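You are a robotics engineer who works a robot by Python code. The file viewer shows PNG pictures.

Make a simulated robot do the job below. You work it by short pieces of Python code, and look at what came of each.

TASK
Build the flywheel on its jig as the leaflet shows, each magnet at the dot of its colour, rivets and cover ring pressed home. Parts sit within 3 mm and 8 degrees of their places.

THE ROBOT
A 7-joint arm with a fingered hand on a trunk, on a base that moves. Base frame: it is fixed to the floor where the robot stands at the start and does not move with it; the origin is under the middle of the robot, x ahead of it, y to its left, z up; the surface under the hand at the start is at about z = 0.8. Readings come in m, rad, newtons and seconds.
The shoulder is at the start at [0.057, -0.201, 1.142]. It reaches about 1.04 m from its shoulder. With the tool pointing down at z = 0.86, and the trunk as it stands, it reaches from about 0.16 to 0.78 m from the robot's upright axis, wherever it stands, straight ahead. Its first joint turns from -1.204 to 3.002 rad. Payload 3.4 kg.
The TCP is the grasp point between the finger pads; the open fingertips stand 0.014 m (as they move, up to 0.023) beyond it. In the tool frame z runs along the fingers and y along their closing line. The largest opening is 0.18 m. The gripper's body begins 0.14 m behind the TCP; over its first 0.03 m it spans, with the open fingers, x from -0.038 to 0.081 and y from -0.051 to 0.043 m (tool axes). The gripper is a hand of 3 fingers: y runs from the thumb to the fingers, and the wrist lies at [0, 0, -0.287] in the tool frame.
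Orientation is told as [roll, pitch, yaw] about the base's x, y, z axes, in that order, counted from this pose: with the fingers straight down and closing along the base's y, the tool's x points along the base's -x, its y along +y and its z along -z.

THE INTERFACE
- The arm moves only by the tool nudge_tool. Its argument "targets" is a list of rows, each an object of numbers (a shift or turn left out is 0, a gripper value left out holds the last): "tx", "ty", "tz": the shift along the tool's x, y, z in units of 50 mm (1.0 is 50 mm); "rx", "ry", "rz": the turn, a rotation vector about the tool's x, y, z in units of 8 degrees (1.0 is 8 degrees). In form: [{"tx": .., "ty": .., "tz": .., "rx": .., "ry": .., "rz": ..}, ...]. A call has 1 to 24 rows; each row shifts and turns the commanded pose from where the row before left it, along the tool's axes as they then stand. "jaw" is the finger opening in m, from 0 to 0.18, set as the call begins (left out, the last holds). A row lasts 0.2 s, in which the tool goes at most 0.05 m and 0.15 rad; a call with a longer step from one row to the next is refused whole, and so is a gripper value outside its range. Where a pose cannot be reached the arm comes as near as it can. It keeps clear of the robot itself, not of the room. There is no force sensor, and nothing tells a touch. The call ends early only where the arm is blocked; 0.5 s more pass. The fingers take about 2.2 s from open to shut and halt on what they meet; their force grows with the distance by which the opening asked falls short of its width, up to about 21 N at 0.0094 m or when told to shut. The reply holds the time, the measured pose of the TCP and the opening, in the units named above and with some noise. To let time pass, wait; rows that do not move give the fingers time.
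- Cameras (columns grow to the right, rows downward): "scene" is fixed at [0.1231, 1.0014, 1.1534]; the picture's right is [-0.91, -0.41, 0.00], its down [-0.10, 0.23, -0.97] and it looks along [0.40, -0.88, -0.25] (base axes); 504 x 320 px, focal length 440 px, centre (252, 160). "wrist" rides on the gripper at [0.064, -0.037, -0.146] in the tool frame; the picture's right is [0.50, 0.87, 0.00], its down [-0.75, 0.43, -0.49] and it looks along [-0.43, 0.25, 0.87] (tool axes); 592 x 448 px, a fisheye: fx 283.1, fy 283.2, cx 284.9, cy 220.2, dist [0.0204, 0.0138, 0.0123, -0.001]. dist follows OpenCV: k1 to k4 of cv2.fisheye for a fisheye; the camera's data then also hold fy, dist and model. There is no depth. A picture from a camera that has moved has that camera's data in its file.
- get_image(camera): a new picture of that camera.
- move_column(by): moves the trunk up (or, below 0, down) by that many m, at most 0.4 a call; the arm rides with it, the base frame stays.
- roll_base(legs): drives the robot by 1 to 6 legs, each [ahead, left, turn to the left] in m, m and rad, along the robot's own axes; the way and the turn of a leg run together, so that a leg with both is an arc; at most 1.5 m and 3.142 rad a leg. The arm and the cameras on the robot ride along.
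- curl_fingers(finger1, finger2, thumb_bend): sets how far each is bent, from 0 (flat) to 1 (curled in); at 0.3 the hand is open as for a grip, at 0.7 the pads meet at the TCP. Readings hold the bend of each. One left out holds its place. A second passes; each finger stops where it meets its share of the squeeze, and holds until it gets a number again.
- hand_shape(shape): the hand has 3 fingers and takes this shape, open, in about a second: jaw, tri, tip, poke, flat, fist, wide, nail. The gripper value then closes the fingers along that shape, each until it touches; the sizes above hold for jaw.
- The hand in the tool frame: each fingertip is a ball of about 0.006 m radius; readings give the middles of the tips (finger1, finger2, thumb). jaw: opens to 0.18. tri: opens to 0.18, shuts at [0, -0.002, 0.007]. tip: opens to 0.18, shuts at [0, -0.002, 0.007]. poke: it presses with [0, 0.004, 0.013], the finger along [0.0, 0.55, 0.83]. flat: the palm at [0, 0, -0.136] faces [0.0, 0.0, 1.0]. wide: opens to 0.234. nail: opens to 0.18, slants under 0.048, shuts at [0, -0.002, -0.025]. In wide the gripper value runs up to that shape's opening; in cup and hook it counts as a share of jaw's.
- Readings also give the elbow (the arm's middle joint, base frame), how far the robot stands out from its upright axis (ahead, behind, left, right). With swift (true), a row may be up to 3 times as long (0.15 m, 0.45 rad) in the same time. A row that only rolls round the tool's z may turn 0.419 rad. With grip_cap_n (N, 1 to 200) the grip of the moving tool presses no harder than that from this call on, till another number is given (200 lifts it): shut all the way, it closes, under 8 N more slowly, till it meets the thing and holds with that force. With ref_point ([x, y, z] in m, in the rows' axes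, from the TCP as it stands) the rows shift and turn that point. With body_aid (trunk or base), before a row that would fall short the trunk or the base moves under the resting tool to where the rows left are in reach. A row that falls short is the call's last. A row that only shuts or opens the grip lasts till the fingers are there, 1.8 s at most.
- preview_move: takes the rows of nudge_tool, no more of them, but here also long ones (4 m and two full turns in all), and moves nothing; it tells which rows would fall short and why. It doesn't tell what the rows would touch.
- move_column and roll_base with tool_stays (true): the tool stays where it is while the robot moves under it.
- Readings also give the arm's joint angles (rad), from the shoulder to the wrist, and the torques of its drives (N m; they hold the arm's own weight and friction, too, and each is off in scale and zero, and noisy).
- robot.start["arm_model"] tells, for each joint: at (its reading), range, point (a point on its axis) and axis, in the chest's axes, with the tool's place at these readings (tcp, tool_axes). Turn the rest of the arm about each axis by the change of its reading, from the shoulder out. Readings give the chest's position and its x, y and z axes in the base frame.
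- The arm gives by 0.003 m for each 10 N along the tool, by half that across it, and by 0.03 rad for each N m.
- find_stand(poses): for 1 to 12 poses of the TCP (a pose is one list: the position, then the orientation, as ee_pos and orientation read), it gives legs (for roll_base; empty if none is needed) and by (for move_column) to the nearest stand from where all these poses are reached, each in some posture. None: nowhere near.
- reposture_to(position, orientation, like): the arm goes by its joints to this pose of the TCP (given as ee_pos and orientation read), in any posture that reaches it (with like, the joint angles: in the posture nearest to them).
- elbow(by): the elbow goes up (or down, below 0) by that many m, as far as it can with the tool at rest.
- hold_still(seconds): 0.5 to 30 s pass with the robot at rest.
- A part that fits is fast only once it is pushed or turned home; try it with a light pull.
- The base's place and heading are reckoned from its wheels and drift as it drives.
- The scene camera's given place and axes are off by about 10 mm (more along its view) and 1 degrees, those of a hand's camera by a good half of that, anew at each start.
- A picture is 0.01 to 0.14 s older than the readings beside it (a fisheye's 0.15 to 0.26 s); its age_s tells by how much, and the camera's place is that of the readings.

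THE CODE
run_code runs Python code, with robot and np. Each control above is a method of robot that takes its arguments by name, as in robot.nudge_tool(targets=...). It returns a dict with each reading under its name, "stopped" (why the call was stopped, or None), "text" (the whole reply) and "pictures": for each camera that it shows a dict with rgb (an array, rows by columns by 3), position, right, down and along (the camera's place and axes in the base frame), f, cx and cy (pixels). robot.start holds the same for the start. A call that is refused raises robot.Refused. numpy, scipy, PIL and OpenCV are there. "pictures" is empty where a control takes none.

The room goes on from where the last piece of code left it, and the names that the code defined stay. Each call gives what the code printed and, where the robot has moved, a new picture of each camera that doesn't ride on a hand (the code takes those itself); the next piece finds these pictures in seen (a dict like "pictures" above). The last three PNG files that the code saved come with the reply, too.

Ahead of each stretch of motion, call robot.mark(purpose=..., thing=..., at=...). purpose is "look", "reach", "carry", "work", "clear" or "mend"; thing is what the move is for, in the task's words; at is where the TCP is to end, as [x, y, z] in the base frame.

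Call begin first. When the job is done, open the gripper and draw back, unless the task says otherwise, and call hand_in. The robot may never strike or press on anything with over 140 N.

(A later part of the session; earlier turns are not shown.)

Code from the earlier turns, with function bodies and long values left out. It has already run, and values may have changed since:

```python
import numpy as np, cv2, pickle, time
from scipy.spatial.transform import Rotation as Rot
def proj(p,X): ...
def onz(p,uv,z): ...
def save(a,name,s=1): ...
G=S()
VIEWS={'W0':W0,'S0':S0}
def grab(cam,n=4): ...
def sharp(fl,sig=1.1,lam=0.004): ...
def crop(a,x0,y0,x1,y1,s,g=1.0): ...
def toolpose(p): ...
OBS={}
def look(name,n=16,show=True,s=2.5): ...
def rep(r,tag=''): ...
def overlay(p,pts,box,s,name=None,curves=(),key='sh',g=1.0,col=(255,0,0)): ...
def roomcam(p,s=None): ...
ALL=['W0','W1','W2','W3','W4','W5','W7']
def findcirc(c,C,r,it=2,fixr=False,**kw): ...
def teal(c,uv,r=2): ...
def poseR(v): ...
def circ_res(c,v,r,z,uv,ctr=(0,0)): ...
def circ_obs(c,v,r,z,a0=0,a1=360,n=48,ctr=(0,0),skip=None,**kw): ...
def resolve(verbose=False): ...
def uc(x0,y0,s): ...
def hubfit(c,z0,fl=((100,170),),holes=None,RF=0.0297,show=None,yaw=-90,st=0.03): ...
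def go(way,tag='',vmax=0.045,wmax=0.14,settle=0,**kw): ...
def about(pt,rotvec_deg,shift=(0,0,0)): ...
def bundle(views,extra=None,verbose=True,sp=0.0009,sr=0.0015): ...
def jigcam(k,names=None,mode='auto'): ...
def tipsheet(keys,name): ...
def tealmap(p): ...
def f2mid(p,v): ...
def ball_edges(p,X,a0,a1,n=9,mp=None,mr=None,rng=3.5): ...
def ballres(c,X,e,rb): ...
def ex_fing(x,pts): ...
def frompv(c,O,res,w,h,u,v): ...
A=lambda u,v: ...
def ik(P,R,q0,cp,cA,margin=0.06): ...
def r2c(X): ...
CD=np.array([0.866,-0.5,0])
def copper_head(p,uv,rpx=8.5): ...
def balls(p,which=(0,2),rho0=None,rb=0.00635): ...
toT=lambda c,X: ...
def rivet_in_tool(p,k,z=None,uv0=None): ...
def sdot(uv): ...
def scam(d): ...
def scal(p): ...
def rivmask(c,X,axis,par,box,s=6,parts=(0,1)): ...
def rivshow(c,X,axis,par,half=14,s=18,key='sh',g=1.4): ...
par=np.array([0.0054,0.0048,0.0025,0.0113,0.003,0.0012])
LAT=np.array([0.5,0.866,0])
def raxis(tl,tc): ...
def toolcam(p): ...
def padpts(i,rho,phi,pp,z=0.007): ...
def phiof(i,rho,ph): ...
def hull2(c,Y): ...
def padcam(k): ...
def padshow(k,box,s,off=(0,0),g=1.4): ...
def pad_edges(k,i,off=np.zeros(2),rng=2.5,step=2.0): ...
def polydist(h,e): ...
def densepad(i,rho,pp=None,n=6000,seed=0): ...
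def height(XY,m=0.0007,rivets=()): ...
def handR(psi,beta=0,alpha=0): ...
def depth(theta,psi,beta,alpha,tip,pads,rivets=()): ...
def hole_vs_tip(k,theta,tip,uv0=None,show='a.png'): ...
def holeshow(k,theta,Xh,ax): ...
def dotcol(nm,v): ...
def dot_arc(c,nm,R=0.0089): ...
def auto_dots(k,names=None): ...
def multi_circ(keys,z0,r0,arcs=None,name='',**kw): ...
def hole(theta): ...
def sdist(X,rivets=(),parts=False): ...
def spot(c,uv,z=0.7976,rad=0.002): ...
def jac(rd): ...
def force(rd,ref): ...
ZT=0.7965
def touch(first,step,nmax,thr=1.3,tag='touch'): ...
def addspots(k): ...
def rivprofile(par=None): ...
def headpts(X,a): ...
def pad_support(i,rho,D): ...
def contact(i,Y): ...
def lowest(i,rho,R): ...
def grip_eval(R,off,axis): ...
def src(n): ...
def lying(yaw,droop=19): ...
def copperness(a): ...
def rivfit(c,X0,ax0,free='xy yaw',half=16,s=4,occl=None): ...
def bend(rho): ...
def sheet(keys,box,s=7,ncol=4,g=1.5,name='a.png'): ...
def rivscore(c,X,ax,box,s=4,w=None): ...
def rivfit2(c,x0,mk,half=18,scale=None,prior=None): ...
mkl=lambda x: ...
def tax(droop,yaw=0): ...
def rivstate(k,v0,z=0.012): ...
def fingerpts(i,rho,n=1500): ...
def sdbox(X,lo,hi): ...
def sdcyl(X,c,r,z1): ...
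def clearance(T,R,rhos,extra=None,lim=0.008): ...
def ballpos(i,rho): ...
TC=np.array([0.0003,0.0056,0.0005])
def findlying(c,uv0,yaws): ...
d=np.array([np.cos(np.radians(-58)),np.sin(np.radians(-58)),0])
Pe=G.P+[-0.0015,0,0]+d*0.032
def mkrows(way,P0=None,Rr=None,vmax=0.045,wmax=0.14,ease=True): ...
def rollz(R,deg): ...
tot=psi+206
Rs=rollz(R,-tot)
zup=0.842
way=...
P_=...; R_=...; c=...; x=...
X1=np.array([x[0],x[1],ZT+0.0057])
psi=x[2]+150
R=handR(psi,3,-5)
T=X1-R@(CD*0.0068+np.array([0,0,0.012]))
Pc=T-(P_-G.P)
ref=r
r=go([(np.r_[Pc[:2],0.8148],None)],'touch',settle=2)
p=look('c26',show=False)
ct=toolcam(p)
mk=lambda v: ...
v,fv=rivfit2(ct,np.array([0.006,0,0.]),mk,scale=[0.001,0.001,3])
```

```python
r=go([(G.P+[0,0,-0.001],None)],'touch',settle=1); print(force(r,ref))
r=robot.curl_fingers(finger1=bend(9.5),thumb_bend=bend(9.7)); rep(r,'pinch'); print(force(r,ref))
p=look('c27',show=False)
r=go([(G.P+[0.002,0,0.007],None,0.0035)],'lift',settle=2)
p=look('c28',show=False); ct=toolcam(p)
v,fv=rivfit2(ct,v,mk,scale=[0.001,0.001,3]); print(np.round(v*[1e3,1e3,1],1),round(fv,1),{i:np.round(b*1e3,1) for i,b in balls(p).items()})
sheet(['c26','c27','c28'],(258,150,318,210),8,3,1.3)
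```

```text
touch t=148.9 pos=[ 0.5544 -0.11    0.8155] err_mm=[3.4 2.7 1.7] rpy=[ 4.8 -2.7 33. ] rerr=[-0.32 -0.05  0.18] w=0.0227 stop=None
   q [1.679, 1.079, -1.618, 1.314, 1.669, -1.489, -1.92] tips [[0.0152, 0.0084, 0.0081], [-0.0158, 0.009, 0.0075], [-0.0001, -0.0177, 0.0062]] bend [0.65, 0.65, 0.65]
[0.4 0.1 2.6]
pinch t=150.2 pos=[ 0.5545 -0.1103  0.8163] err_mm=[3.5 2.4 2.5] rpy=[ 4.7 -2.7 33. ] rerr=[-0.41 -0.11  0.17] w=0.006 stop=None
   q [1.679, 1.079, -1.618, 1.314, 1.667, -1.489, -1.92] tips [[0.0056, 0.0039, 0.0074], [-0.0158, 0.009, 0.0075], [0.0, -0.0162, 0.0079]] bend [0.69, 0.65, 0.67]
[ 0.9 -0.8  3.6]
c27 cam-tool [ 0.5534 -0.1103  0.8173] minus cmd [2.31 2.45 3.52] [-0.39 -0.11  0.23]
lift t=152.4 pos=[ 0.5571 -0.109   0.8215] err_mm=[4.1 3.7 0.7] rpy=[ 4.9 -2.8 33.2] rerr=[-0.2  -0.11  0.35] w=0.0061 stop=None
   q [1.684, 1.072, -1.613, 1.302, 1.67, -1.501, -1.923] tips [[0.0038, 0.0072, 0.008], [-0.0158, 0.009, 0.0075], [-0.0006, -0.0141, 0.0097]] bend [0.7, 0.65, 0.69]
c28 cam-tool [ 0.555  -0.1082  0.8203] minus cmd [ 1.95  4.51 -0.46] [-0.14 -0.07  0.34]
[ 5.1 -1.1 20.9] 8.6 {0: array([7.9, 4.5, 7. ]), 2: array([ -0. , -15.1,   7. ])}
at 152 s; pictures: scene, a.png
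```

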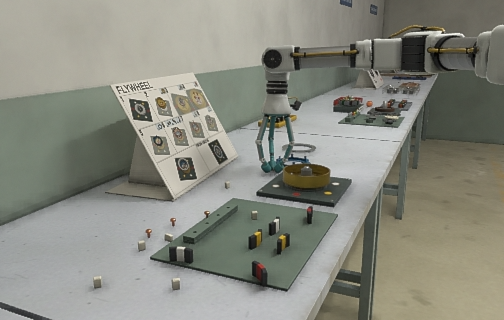

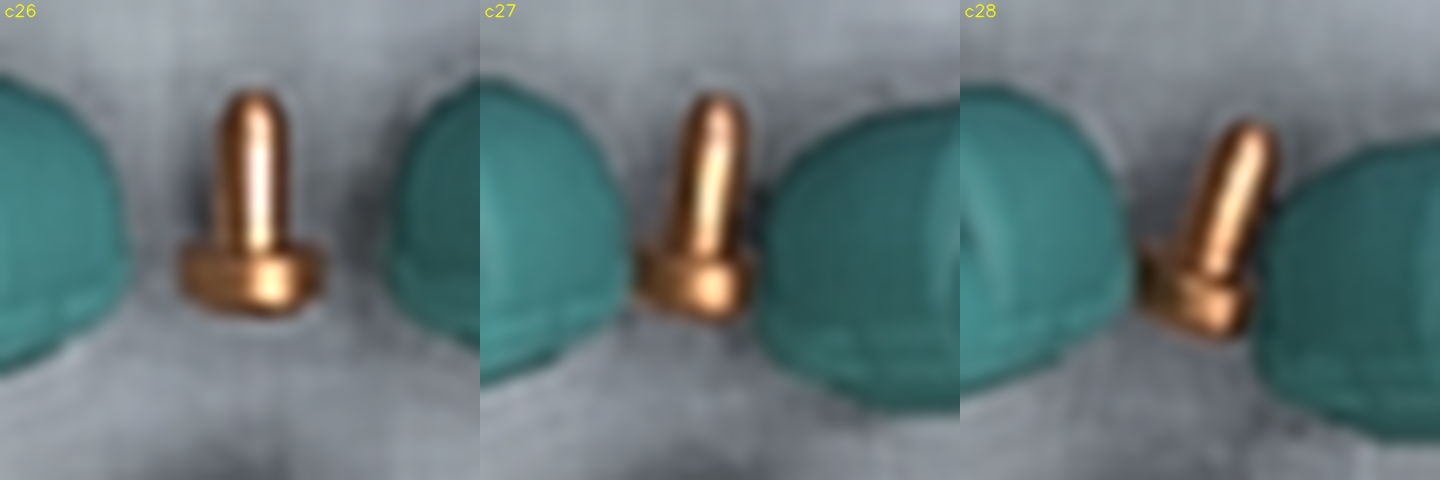

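```python
R=handR(-12,3,-5); Pc=np.array([0.584,0.154,0.823])-TC
robot.mark(purpose='mend',thing='fallen rivet: lay it at the edge of the mat',at=[float(v) for v in np.r_[Pc[:2],0.815]])
go([(np.array([0.560,-0.085,0.823]),handR(22,3,-5),0.015),(np.array([0.558,0.075,0.824]),handR(-12,3,-5),0.03),(np.array([0.570,0.112,0.824]),R,0.025),(np.array([0.586,0.135,0.823]),R,0.02),(Pc,R,0.01)],'carry',settle=2)
p=look('c29',show=True); c=jigcam('c29'); P_,R_=c['tool']; print(np.round(P_,4)); ct=toolcam(p)
v,fv=rivfit2(ct,v,mk,scale=[0.001,0.001,3]); print(np.round(v*[1e3,1e3,1],1),round(fv,1))
ys=np.linspace(0.139,0.25,30); xs=np.linspace(0.45,0.56,30)
overlay(c,[],(235,110,355,220),9,'a.png',curves=[np.c_[0*ys+0.56,ys,0*ys+0.7997],np.c_[xs,0*xs+0.139,0*xs+0.7997]],g=1.4)
```

```text
carry t=156.1 pos=[0.5863 0.1505 0.8218] err_mm=[ 2.6  2.1 -0.7] rpy=[  5.   -2.9 -11.9] rerr=[-0.13 -0.07  0.26] w=0.0027 stop=None
   q [1.691, 0.848, -1.646, 1.686, 1.553, -1.393, -0.527] tips [[0.0076, 0.0037, 0.0075], [-0.0158, 0.009, 0.0075], [-0.0004, -0.0107, 0.0107]] bend [0.69, 0.65, 0.7]
c29 cam-tool [0.5852 0.1509 0.8216] minus cmd [ 1.54  2.47 -0.93] [-0.05 -0.07  0.27]
c29 ['L10'] d [-0.1 -0.1 -0.2] [ 0.01  0.   -0.01] res 0.02 tool-cmd [-0.9  5.2 -1.2]
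[0.5828 0.1536 0.8213]
[-26.6  -1.1  20.9] 0.0
at 156 s; pictures: scene, c29.png, a.png
```

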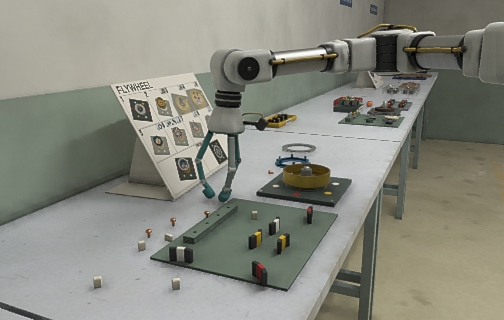

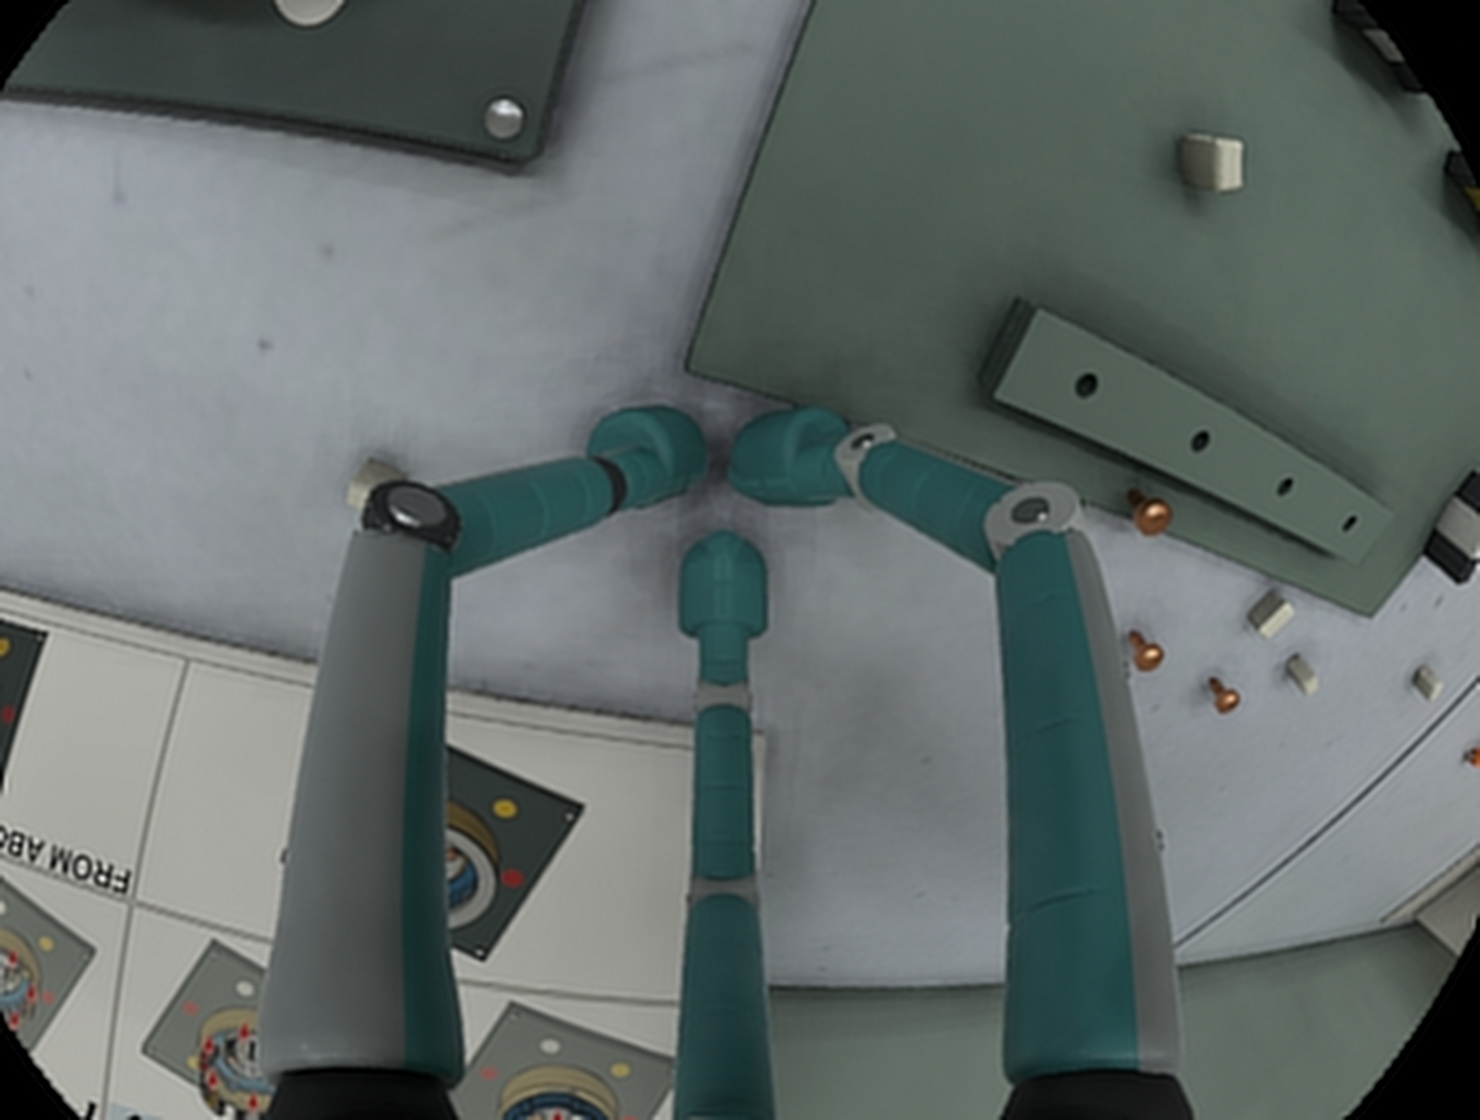

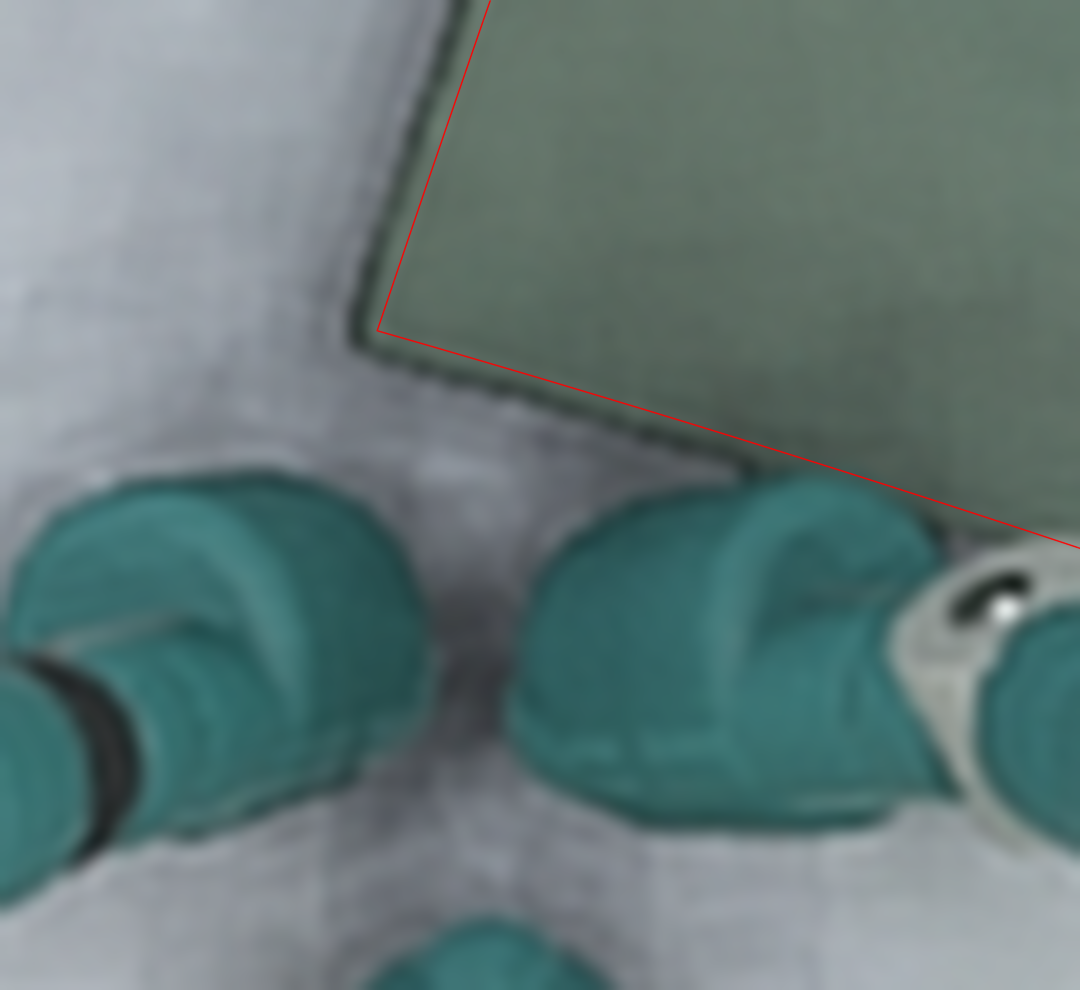

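```python
s_=grab('scene',24); s_['sh']=sharp(s_['fl'],0.7,0.03); save(crop(s_['sh'],195,135,325,215,10,1.1),'b.png')
save(crop(p['sh'],0,20,200,280,5,1.5),'a.png')
```

```text
at 156 s; pictures: b.png, a.png
```

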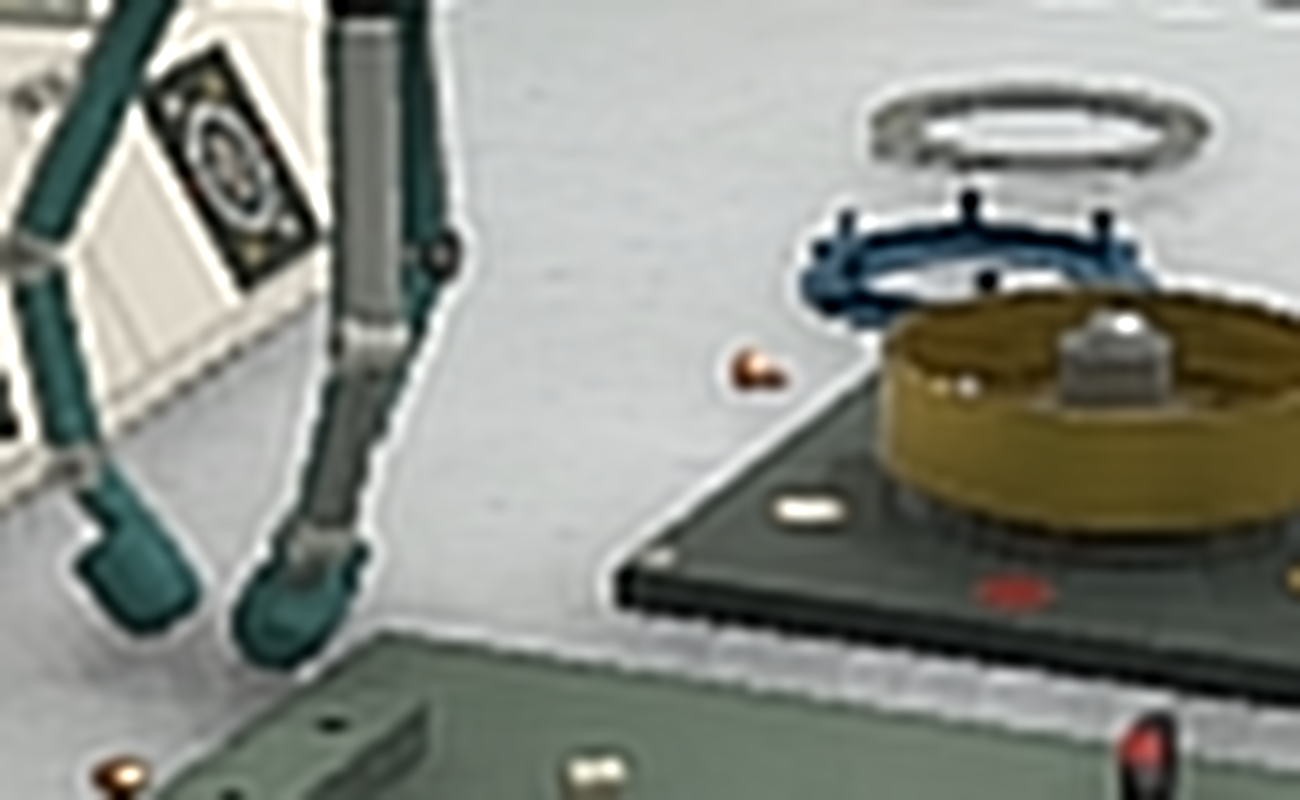

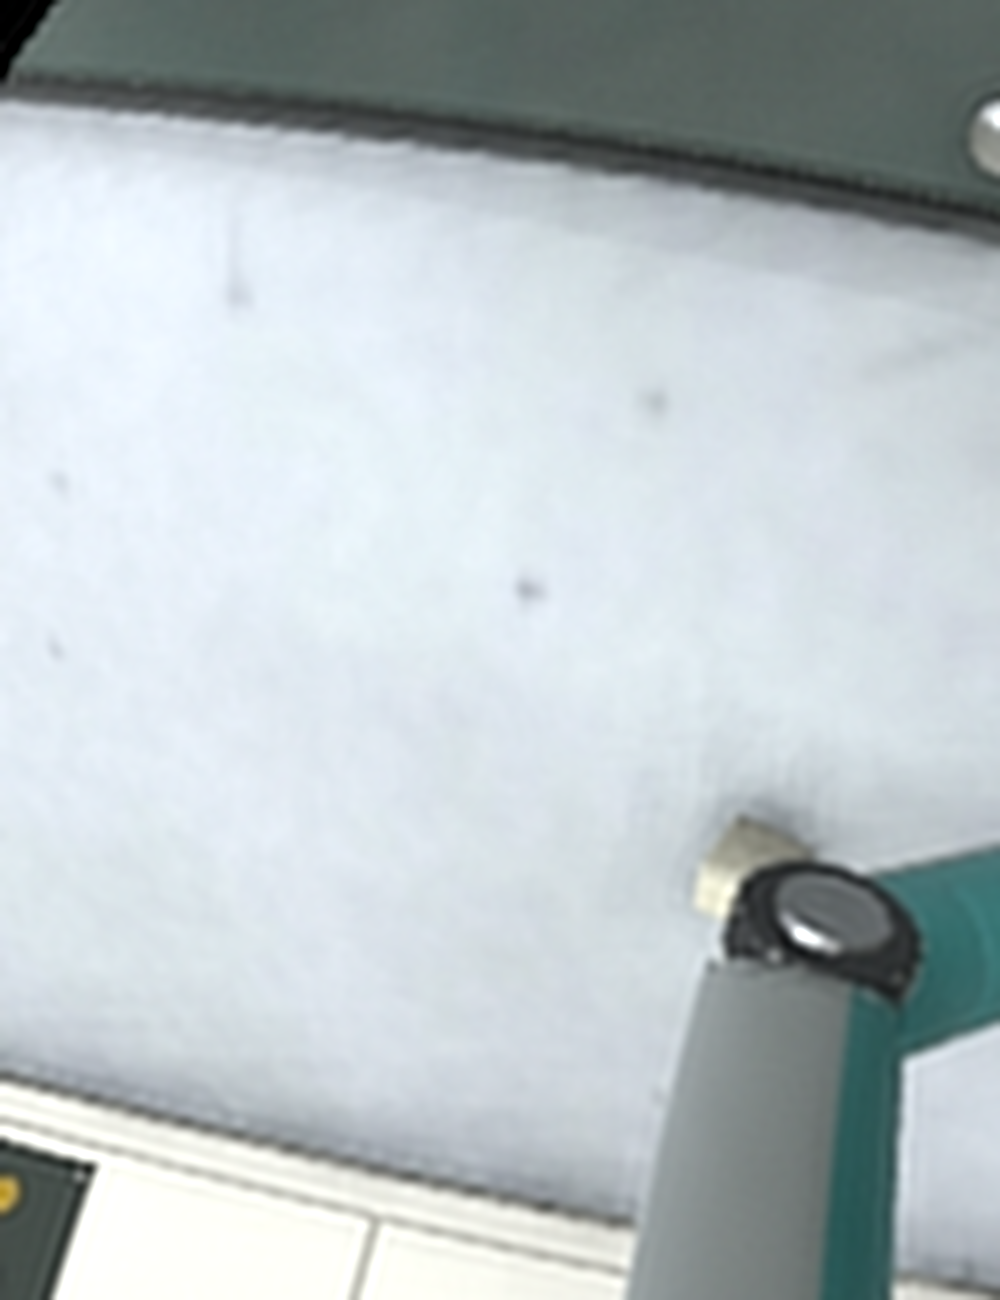

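```python
sc=scal(s_); print('lying r1 from scene',onz(sc,np.array([270.3,171.8]),ZT+0.0057))
c=G.cams['c29']
UP=np.array([0,0,1.])
def standfit(c,uv0,zs,half=14):
    X0=onz(c,np.array(uv0,float),zs+0.0133)
    mk=lambda v:(np.array([v[0],v[1],zs+0.0133]),UP)
    v,fv=rivfit2(c,X0[:2],mk,half=half,scale=[0.001,0.001]); return mk(v)[0],fv
ims=[]
for nm,uv,zs in(('r2',(461,206),0.7997),('r3',(459,262),ZT),('r4',(490,279),ZT)):
    X,fv=standfit(c,uv,zs); print(nm,np.round(X,4),fv); ims.append(rivshow(c,X,UP,par,half=14,s=14))
save(np.hstack(ims),'a.png'); save(crop(c['sh'],380,110,592,320,5,1.3),'b.png')
```

```text
lying r1 from scene [ 0.55592391 -0.08705864  0.8022    ]
r2 [0.5532 0.2792 0.813 ] 11.034888161155141
r3 [0.604  0.3242 0.8098] 2.4476894429074894
r4 [0.6159 0.3893 0.8098] 1.7979477628296703
at 156 s; pictures: a.png, b.png
```

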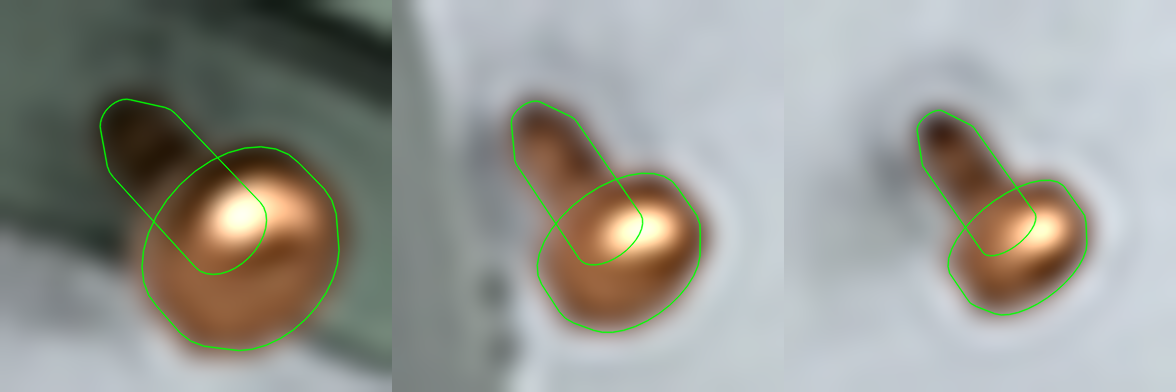

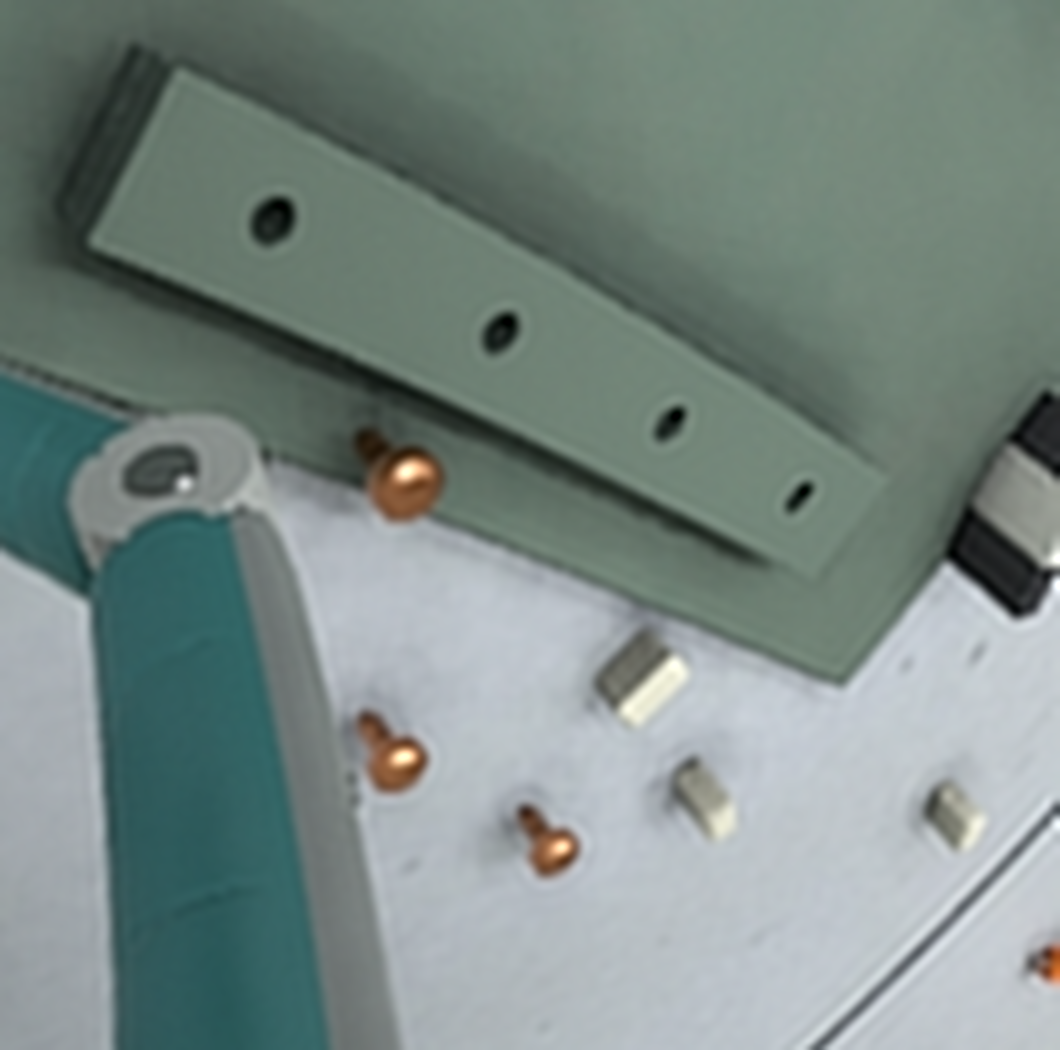

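```python
print(onz(c,np.array([589.,303.]),ZT+0.01))
Xo=onz(c,np.array([589.,303.]),ZT+0.01)
ims=[]
for k in('c29','W19','W20','W24','W33'):
    cc=roomcam(VIEWS[k]); uv=proj(cc,Xo); print(k,np.round(uv))
    u,v_=int(uv[0]),int(uv[1])
    if 0<u<592 and 0<v_<448:
        u=min(max(u,30),562); v_=min(max(v_,30),418); ims.append(crop(cc['sh'],u-30,v_-30,u+30,v_+30,6,1.3))
if ims: save(np.hstack(ims),'a.png')
print(proj(sc,Xo))
def insert_eval(theta,psi,be,al,u=0.0035,rhos=(11.3,45,11.3),rivets=(),deps=(0,3,4,5)):
    R=handR(psi,be,al); hb=(ballpos(0,rhos[0])+ballpos(2,rhos[2]))/2; head=R@hb-[0,0,u]
    H=hole(theta)-G.jig[:3]; F=[fingerpts(i,r*1e-3,2500)@R.T for i,r in enumerate(rhos)]
    for d in deps:
        T=H+[0,0,0.0133-d*1e-3]-head
        print('  depth',d,[sdist(T+X,rivets,True) for X in F])
for th in(225,135):
  for dpsi in(-10,0,10):
    for be in(3,):
        print(th,dpsi,be); insert_eval(th,th+150+dpsi,be,-12,deps=(4,))
```

```text
[0.62418113 0.75659373 0.8065    ]
c29 [589. 303.]
W19 [ 642. -147.]
W20 [ 723. -167.]
W24 [ 688. -148.]
W33 [ 51. 385.]
[-50.74443671 352.55947113]
225 -10 3
  depth 4 [{'wall': 2.4, 'flange': 0.4, 'boss': 2.0, 'pin': 0.5}, {}, {'wall': 4.0, 'flange': 1.4}]
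225 0 3
  depth 4 [{'wall': 1.5, 'flange': 0.4, 'boss': 3.8, 'pin': 0.7}, {}, {'flange': 1.2, 'boss': 3.6}]
225 10 3
  depth 4 [{'wall': -0.1, 'flange': 1.2, 'pin': 0.9}, {}, {'flange': 0.9, 'boss': 1.9}]
135 -10 3
  depth 4 [{'wall': 2.3, 'flange': 0.4, 'boss': 2.3}, {}, {'wall': 3.6, 'flange': 1.6, 'pin': 1.2}]
135 0 3
  depth 4 [{'wall': 1.2, 'flange': 0.5}, {}, {'flange': 1.2, 'pin': 1.0}]
135 10 3
  depth 4 [{'wall': -0.1, 'flange': 1.2}, {}, {'flange': 0.9, 'boss': 2.3, 'pin': 1.2}]
at 156 s; pictures: a.png
```

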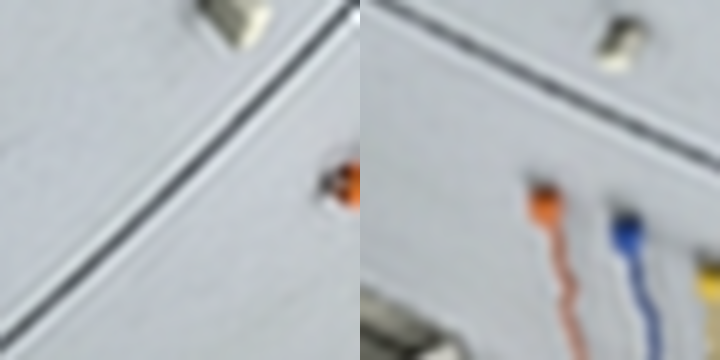

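```python
for th in(225,135):
  for al in(-9,-5,0):
    for dpsi,be in((-4,3),(-4,5),(-4,7)):
        print(th,'al',al,'dpsi',dpsi,'be',be,end=''); insert_eval(th,th+150+dpsi,be,al,u=0.0038,deps=(5,))
```

```text
225 al -9 dpsi -4 be 3  depth 5 [{'floor': 3.8, 'wall': 2.2, 'flange': -0.1, 'boss': 3.1, 'pin': 0.4}, {}, {'flange': 0.8}]
225 al -9 dpsi -4 be 5  depth 5 [{'wall': 3.2, 'flange': 0.5, 'boss': 3.1, 'pin': 0.6}, {}, {'floor': 3.7, 'flange': 0.2}]
225 al -9 dpsi -4 be 7  depth 5 [{'wall': 4.0, 'flange': 1.0, 'boss': 3.1, 'pin': 0.9}, {}, {'floor': 3.1, 'wall': 3.7, 'flange': -0.3}]
225 al -5 dpsi -4 be 3  depth 5 [{'wall': 3.6, 'flange': 0.2, 'boss': 3.1, 'pin': 0.5}, {}, {'flange': 1.0}]
225 al -5 dpsi -4 be 5  depth 5 [{'flange': 0.8, 'boss': 3.1, 'pin': 0.7}, {}, {'flange': 0.4}]
225 al -5 dpsi -4 be 7  depth 5 [{'flange': 1.4, 'boss': 3.1, 'pin': 1.3}, {}, {'floor': 3.4, 'flange': -0.1}]
225 al 0 dpsi -4 be 3  depth 5 [{'flange': 0.7, 'boss': 3.1, 'pin': 0.6}, {'wall': 1.6}, {'flange': 1.3}]
225 al 0 dpsi -4 be 5  depth 5 [{'flange': 1.3, 'boss': 3.1, 'pin': 1.0}, {'wall': 1.6}, {'flange': 0.7}]
225 al 0 dpsi -4 be 7  depth 5 [{'flange': 1.9, 'boss': 3.1, 'pin': 1.5}, {'wall': 1.6}, {'floor': 3.8, 'flange': 0.2}]
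135 al -9 dpsi -4 be 3  depth 5 [{'floor': 3.8, 'wall': 2.1, 'flange': -0.1, 'boss': 3.4}, {}, {'flange': 0.8, 'pin': 0.9}]
135 al -9 dpsi -4 be 5  depth 5 [{'wall': 3.0, 'flange': 0.5, 'boss': 3.4}, {}, {'floor': 3.7, 'flange': 0.3, 'pin': 0.3}]
135 al -9 dpsi -4 be 7  depth 5 [{'wall': 3.8, 'flange': 1.1, 'boss': 3.4}, {}, {'floor': 3.1, 'wall': 3.4, 'flange': -0.3, 'pin': 0.1}]
135 al -5 dpsi -4 be 3  depth 5 [{'wall': 3.4, 'flange': 0.2, 'boss': 3.4}, {}, {'flange': 1.1, 'pin': 0.8}]
135 al -5 dpsi -4 be 5  depth 5 [{'flange': 0.8, 'boss': 3.4}, {}, {'flange': 0.6, 'pin': 0.6}]
135 al -5 dpsi -4 be 7  depth 5 [{'flange': 1.5, 'boss': 3.4}, {}, {'floor': 3.4, 'flange': 0.0, 'pin': 0.3}]
135 al 0 dpsi -4 be 3  depth 5 [{'flange': 0.7, 'boss': 3.4}, {'wall': 2.0}, {'flange': 1.5, 'pin': 0.9}]
135 al 0 dpsi -4 be 5  depth 5 [{'flange': 1.3, 'boss': 3.4}, {'wall': 2.0}, {'flange': 0.9, 'pin': 0.7}]
135 al 0 dpsi -4 be 7  depth 5 [{'flange': 2.0, 'boss': 3.4}, {'wall': 2.0}, {'floor': 3.8, 'flange': 0.3, 'pin': 0.4}]
at 156 s; pictures: none, as the robot has not moved
```

```python
def pinchT(X,R,u=0.0038,rho=12.2,lead=0.0):
    """TCP (room) that puts the head centre X u under the middle of the two balls"""
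    hb=(ballpos(0,rho)+ballpos(2,rho))/2+CD*lead
    return np.asarray(X)+[0,0,u]-R@hb
X3=np.array([0.604,0.3242,ZT+0.0133]); R=handR(11,5,-8); T=pinchT(X3,R); TC=np.array([-0.0008,0.0053,-0.0005]); print(T)
Pc=T-TC+[0,0,0.015]
robot.mark(purpose='reach',thing='rivet',at=[float(v) for v in T-TC])
go([(G.P+[0.004,0.02,0.018],None,0.03),(Pc+[-0.002,-0.03,0.008],R,0.04),(Pc,R,0.02)],'over r3',settle=2,jaw=0.026)
p=look('d1'); c=roomcam(p); 
def toolroom(p):
    s=G.sd[p['stand']]; P,Rt=toolpose(p); Rz=Rot.from_rotvec([0,0,s[2]]).as_matrix(); c0=np.array([0.42,0,0]); return Rz@(P-c0)+c0+[s[0],s[1],0],Rz@Rt
P_,R_=toolroom(p); X,fv=standfit(c,proj(c,X3),ZT); print('head',np.round(X,4),fv,'tool',np.round(P_,4),'move',np.round((pinchT(X,R_)-P_)*1e3,1))
save(rivshow(c,X,UP,par,half=36,s=12),'a.png')
```

```text
[0.60824795 0.3270378  0.82135318]
over r3 t=158.0 pos=[0.6119 0.3244 0.8368] err_mm=[ 2.9  2.7 -0.1] rpy=[ 8.  -4.5 10.8] rerr=[-0.3  -0.17  0.13] w=0.0236 stop=None
   q [1.684, 0.536, -1.6, 1.543, 1.599, -1.381, -0.761] tips [[0.0167, 0.0091, 0.0077], [-0.0175, 0.0091, 0.0077], [-0.0009, -0.0196, 0.0083]] bend [0.64, 0.64, 0.65]
d1 cam-tool [0.6108 0.324  0.8366] minus cmd [ 1.75  2.27 -0.22] [-0.29 -0.13  0.17]
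head [0.6033 0.325  0.8098] 6.833181582046546 tool [0.6085 0.3269 0.8366] move [ -1.    1.  -15.3]
at 158 s; pictures: scene, d1.png, a.png
```

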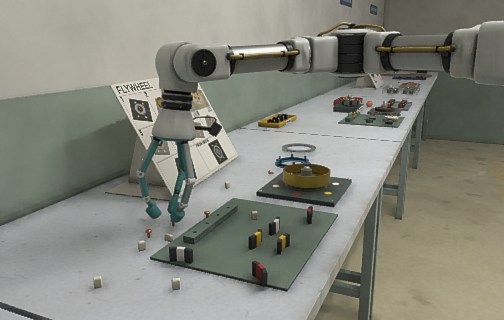

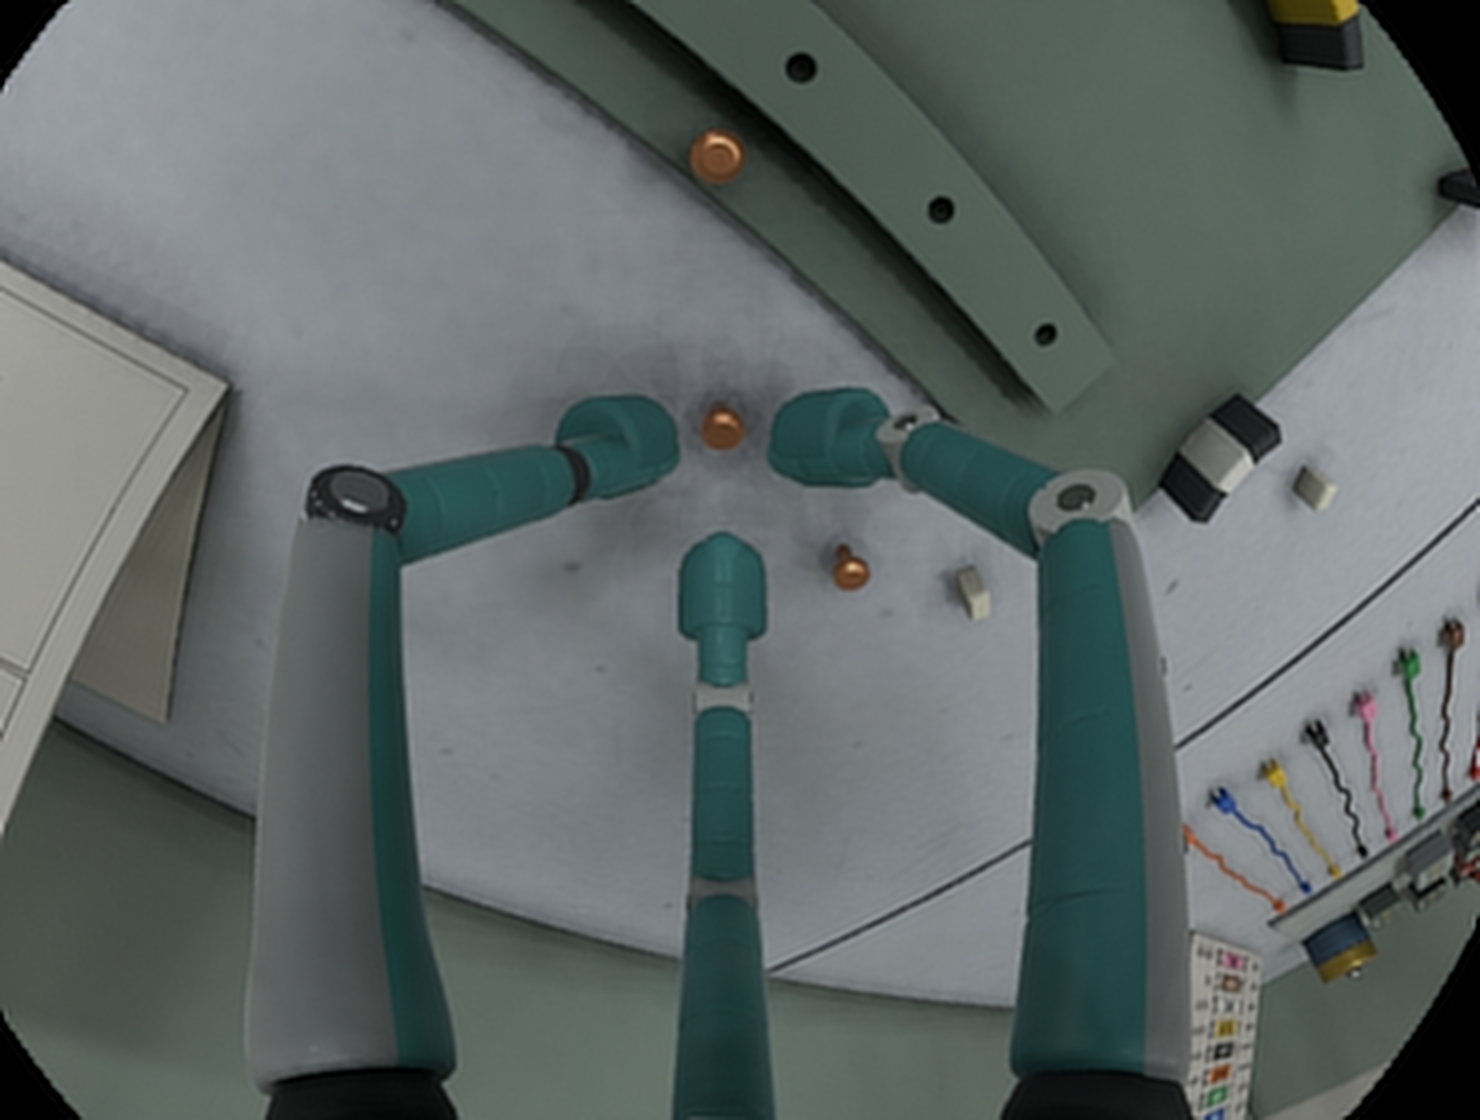

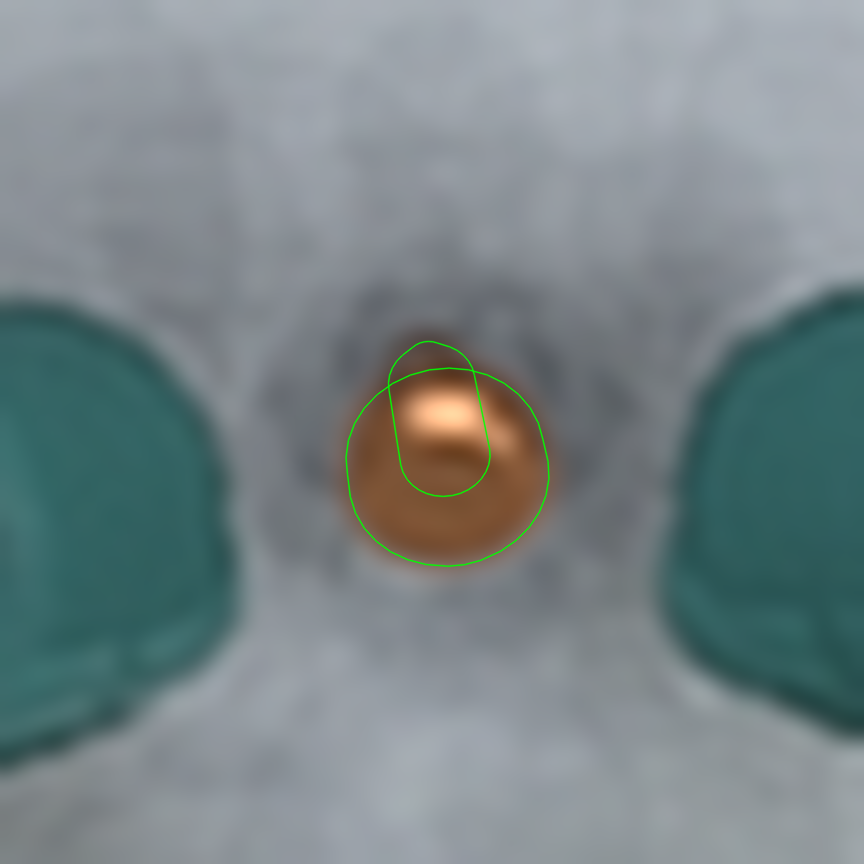

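```python
print({k:np.round(v,4).tolist() for k,v in G.pts.items()})
from collections import Counter
print(Counter(n for (k,n) in OBS if k in ALL)); print(ALL)
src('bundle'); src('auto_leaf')
```

```text
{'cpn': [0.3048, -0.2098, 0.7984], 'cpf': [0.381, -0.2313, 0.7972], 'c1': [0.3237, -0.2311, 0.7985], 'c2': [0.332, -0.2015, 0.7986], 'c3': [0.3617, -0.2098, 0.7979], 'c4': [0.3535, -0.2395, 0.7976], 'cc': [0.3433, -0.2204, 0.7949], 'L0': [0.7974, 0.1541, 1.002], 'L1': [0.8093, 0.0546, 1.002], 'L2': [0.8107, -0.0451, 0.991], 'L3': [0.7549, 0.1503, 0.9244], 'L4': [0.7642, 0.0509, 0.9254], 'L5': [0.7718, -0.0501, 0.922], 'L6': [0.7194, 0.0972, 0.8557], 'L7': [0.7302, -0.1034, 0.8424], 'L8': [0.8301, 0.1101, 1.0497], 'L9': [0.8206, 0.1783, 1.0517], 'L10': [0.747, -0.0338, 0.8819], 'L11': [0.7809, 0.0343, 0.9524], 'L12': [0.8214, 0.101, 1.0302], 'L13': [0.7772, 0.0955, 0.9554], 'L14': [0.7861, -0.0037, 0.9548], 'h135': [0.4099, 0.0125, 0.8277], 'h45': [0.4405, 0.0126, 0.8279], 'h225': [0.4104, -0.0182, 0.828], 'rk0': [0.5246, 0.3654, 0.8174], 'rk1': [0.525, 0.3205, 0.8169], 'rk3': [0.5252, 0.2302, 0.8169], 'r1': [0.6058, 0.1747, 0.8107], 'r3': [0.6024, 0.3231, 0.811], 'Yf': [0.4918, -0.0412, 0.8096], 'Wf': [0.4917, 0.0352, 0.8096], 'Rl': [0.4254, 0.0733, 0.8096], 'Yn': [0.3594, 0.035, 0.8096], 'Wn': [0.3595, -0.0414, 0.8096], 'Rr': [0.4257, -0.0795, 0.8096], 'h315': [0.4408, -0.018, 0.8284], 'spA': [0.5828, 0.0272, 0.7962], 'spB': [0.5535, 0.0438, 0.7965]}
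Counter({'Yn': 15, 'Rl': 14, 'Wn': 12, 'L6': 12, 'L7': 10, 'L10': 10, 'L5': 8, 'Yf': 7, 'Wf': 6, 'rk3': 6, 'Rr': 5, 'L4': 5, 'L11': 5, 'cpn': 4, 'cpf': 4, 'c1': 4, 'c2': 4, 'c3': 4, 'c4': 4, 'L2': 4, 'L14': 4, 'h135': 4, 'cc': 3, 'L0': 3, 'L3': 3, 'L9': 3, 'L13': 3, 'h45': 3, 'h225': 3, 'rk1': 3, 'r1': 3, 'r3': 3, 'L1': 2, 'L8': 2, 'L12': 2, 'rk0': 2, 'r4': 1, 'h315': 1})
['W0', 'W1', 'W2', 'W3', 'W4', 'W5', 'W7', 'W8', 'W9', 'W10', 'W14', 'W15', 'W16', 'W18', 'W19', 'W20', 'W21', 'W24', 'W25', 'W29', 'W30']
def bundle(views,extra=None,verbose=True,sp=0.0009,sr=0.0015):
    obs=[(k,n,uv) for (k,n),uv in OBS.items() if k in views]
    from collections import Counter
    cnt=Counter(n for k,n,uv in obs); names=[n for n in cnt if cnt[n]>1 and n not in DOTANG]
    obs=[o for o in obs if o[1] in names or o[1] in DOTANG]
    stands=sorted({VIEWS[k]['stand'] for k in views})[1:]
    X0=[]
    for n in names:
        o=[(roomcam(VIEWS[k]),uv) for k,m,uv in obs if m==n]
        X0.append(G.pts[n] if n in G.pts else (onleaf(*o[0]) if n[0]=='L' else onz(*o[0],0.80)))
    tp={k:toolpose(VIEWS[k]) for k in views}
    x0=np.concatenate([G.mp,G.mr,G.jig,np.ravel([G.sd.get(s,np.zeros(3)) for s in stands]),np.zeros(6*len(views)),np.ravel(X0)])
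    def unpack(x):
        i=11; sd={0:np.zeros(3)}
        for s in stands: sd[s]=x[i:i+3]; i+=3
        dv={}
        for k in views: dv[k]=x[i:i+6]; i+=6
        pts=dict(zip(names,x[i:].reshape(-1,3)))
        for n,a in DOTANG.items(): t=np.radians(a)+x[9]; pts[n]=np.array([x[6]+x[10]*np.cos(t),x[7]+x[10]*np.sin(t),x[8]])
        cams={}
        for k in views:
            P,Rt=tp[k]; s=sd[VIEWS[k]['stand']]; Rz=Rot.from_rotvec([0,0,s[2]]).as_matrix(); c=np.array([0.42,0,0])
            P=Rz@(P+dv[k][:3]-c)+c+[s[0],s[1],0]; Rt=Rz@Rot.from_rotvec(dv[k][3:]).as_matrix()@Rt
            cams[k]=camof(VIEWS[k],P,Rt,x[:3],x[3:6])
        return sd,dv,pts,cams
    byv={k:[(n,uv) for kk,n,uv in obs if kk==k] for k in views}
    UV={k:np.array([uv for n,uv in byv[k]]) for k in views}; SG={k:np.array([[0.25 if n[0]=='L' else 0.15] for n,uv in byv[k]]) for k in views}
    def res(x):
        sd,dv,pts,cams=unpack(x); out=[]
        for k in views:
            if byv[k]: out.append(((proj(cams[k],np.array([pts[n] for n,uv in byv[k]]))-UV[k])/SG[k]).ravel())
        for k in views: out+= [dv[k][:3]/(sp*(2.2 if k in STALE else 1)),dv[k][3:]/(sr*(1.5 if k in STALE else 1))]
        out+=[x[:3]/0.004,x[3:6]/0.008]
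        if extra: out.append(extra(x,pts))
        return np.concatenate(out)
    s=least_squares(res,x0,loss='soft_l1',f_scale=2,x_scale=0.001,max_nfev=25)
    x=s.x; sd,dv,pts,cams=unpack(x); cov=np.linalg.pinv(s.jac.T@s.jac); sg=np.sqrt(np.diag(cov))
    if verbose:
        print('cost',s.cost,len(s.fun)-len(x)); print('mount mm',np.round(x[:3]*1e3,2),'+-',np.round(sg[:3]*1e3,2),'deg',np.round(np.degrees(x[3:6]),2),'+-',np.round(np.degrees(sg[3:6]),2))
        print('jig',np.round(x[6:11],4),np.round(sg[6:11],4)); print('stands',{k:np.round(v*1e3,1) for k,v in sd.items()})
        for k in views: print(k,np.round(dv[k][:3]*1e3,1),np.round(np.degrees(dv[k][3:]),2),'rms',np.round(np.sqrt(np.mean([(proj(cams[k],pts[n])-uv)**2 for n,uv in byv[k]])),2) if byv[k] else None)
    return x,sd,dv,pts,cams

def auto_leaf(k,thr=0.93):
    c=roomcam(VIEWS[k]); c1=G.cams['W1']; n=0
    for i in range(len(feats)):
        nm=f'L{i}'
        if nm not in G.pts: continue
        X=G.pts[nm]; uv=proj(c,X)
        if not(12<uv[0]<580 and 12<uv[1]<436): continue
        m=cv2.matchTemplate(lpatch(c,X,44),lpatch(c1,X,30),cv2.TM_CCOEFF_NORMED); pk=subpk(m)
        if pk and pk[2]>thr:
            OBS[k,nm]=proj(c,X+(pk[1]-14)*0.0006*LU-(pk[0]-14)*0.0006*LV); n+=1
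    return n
at 158 s; pictures: none, as the robot has not moved
```

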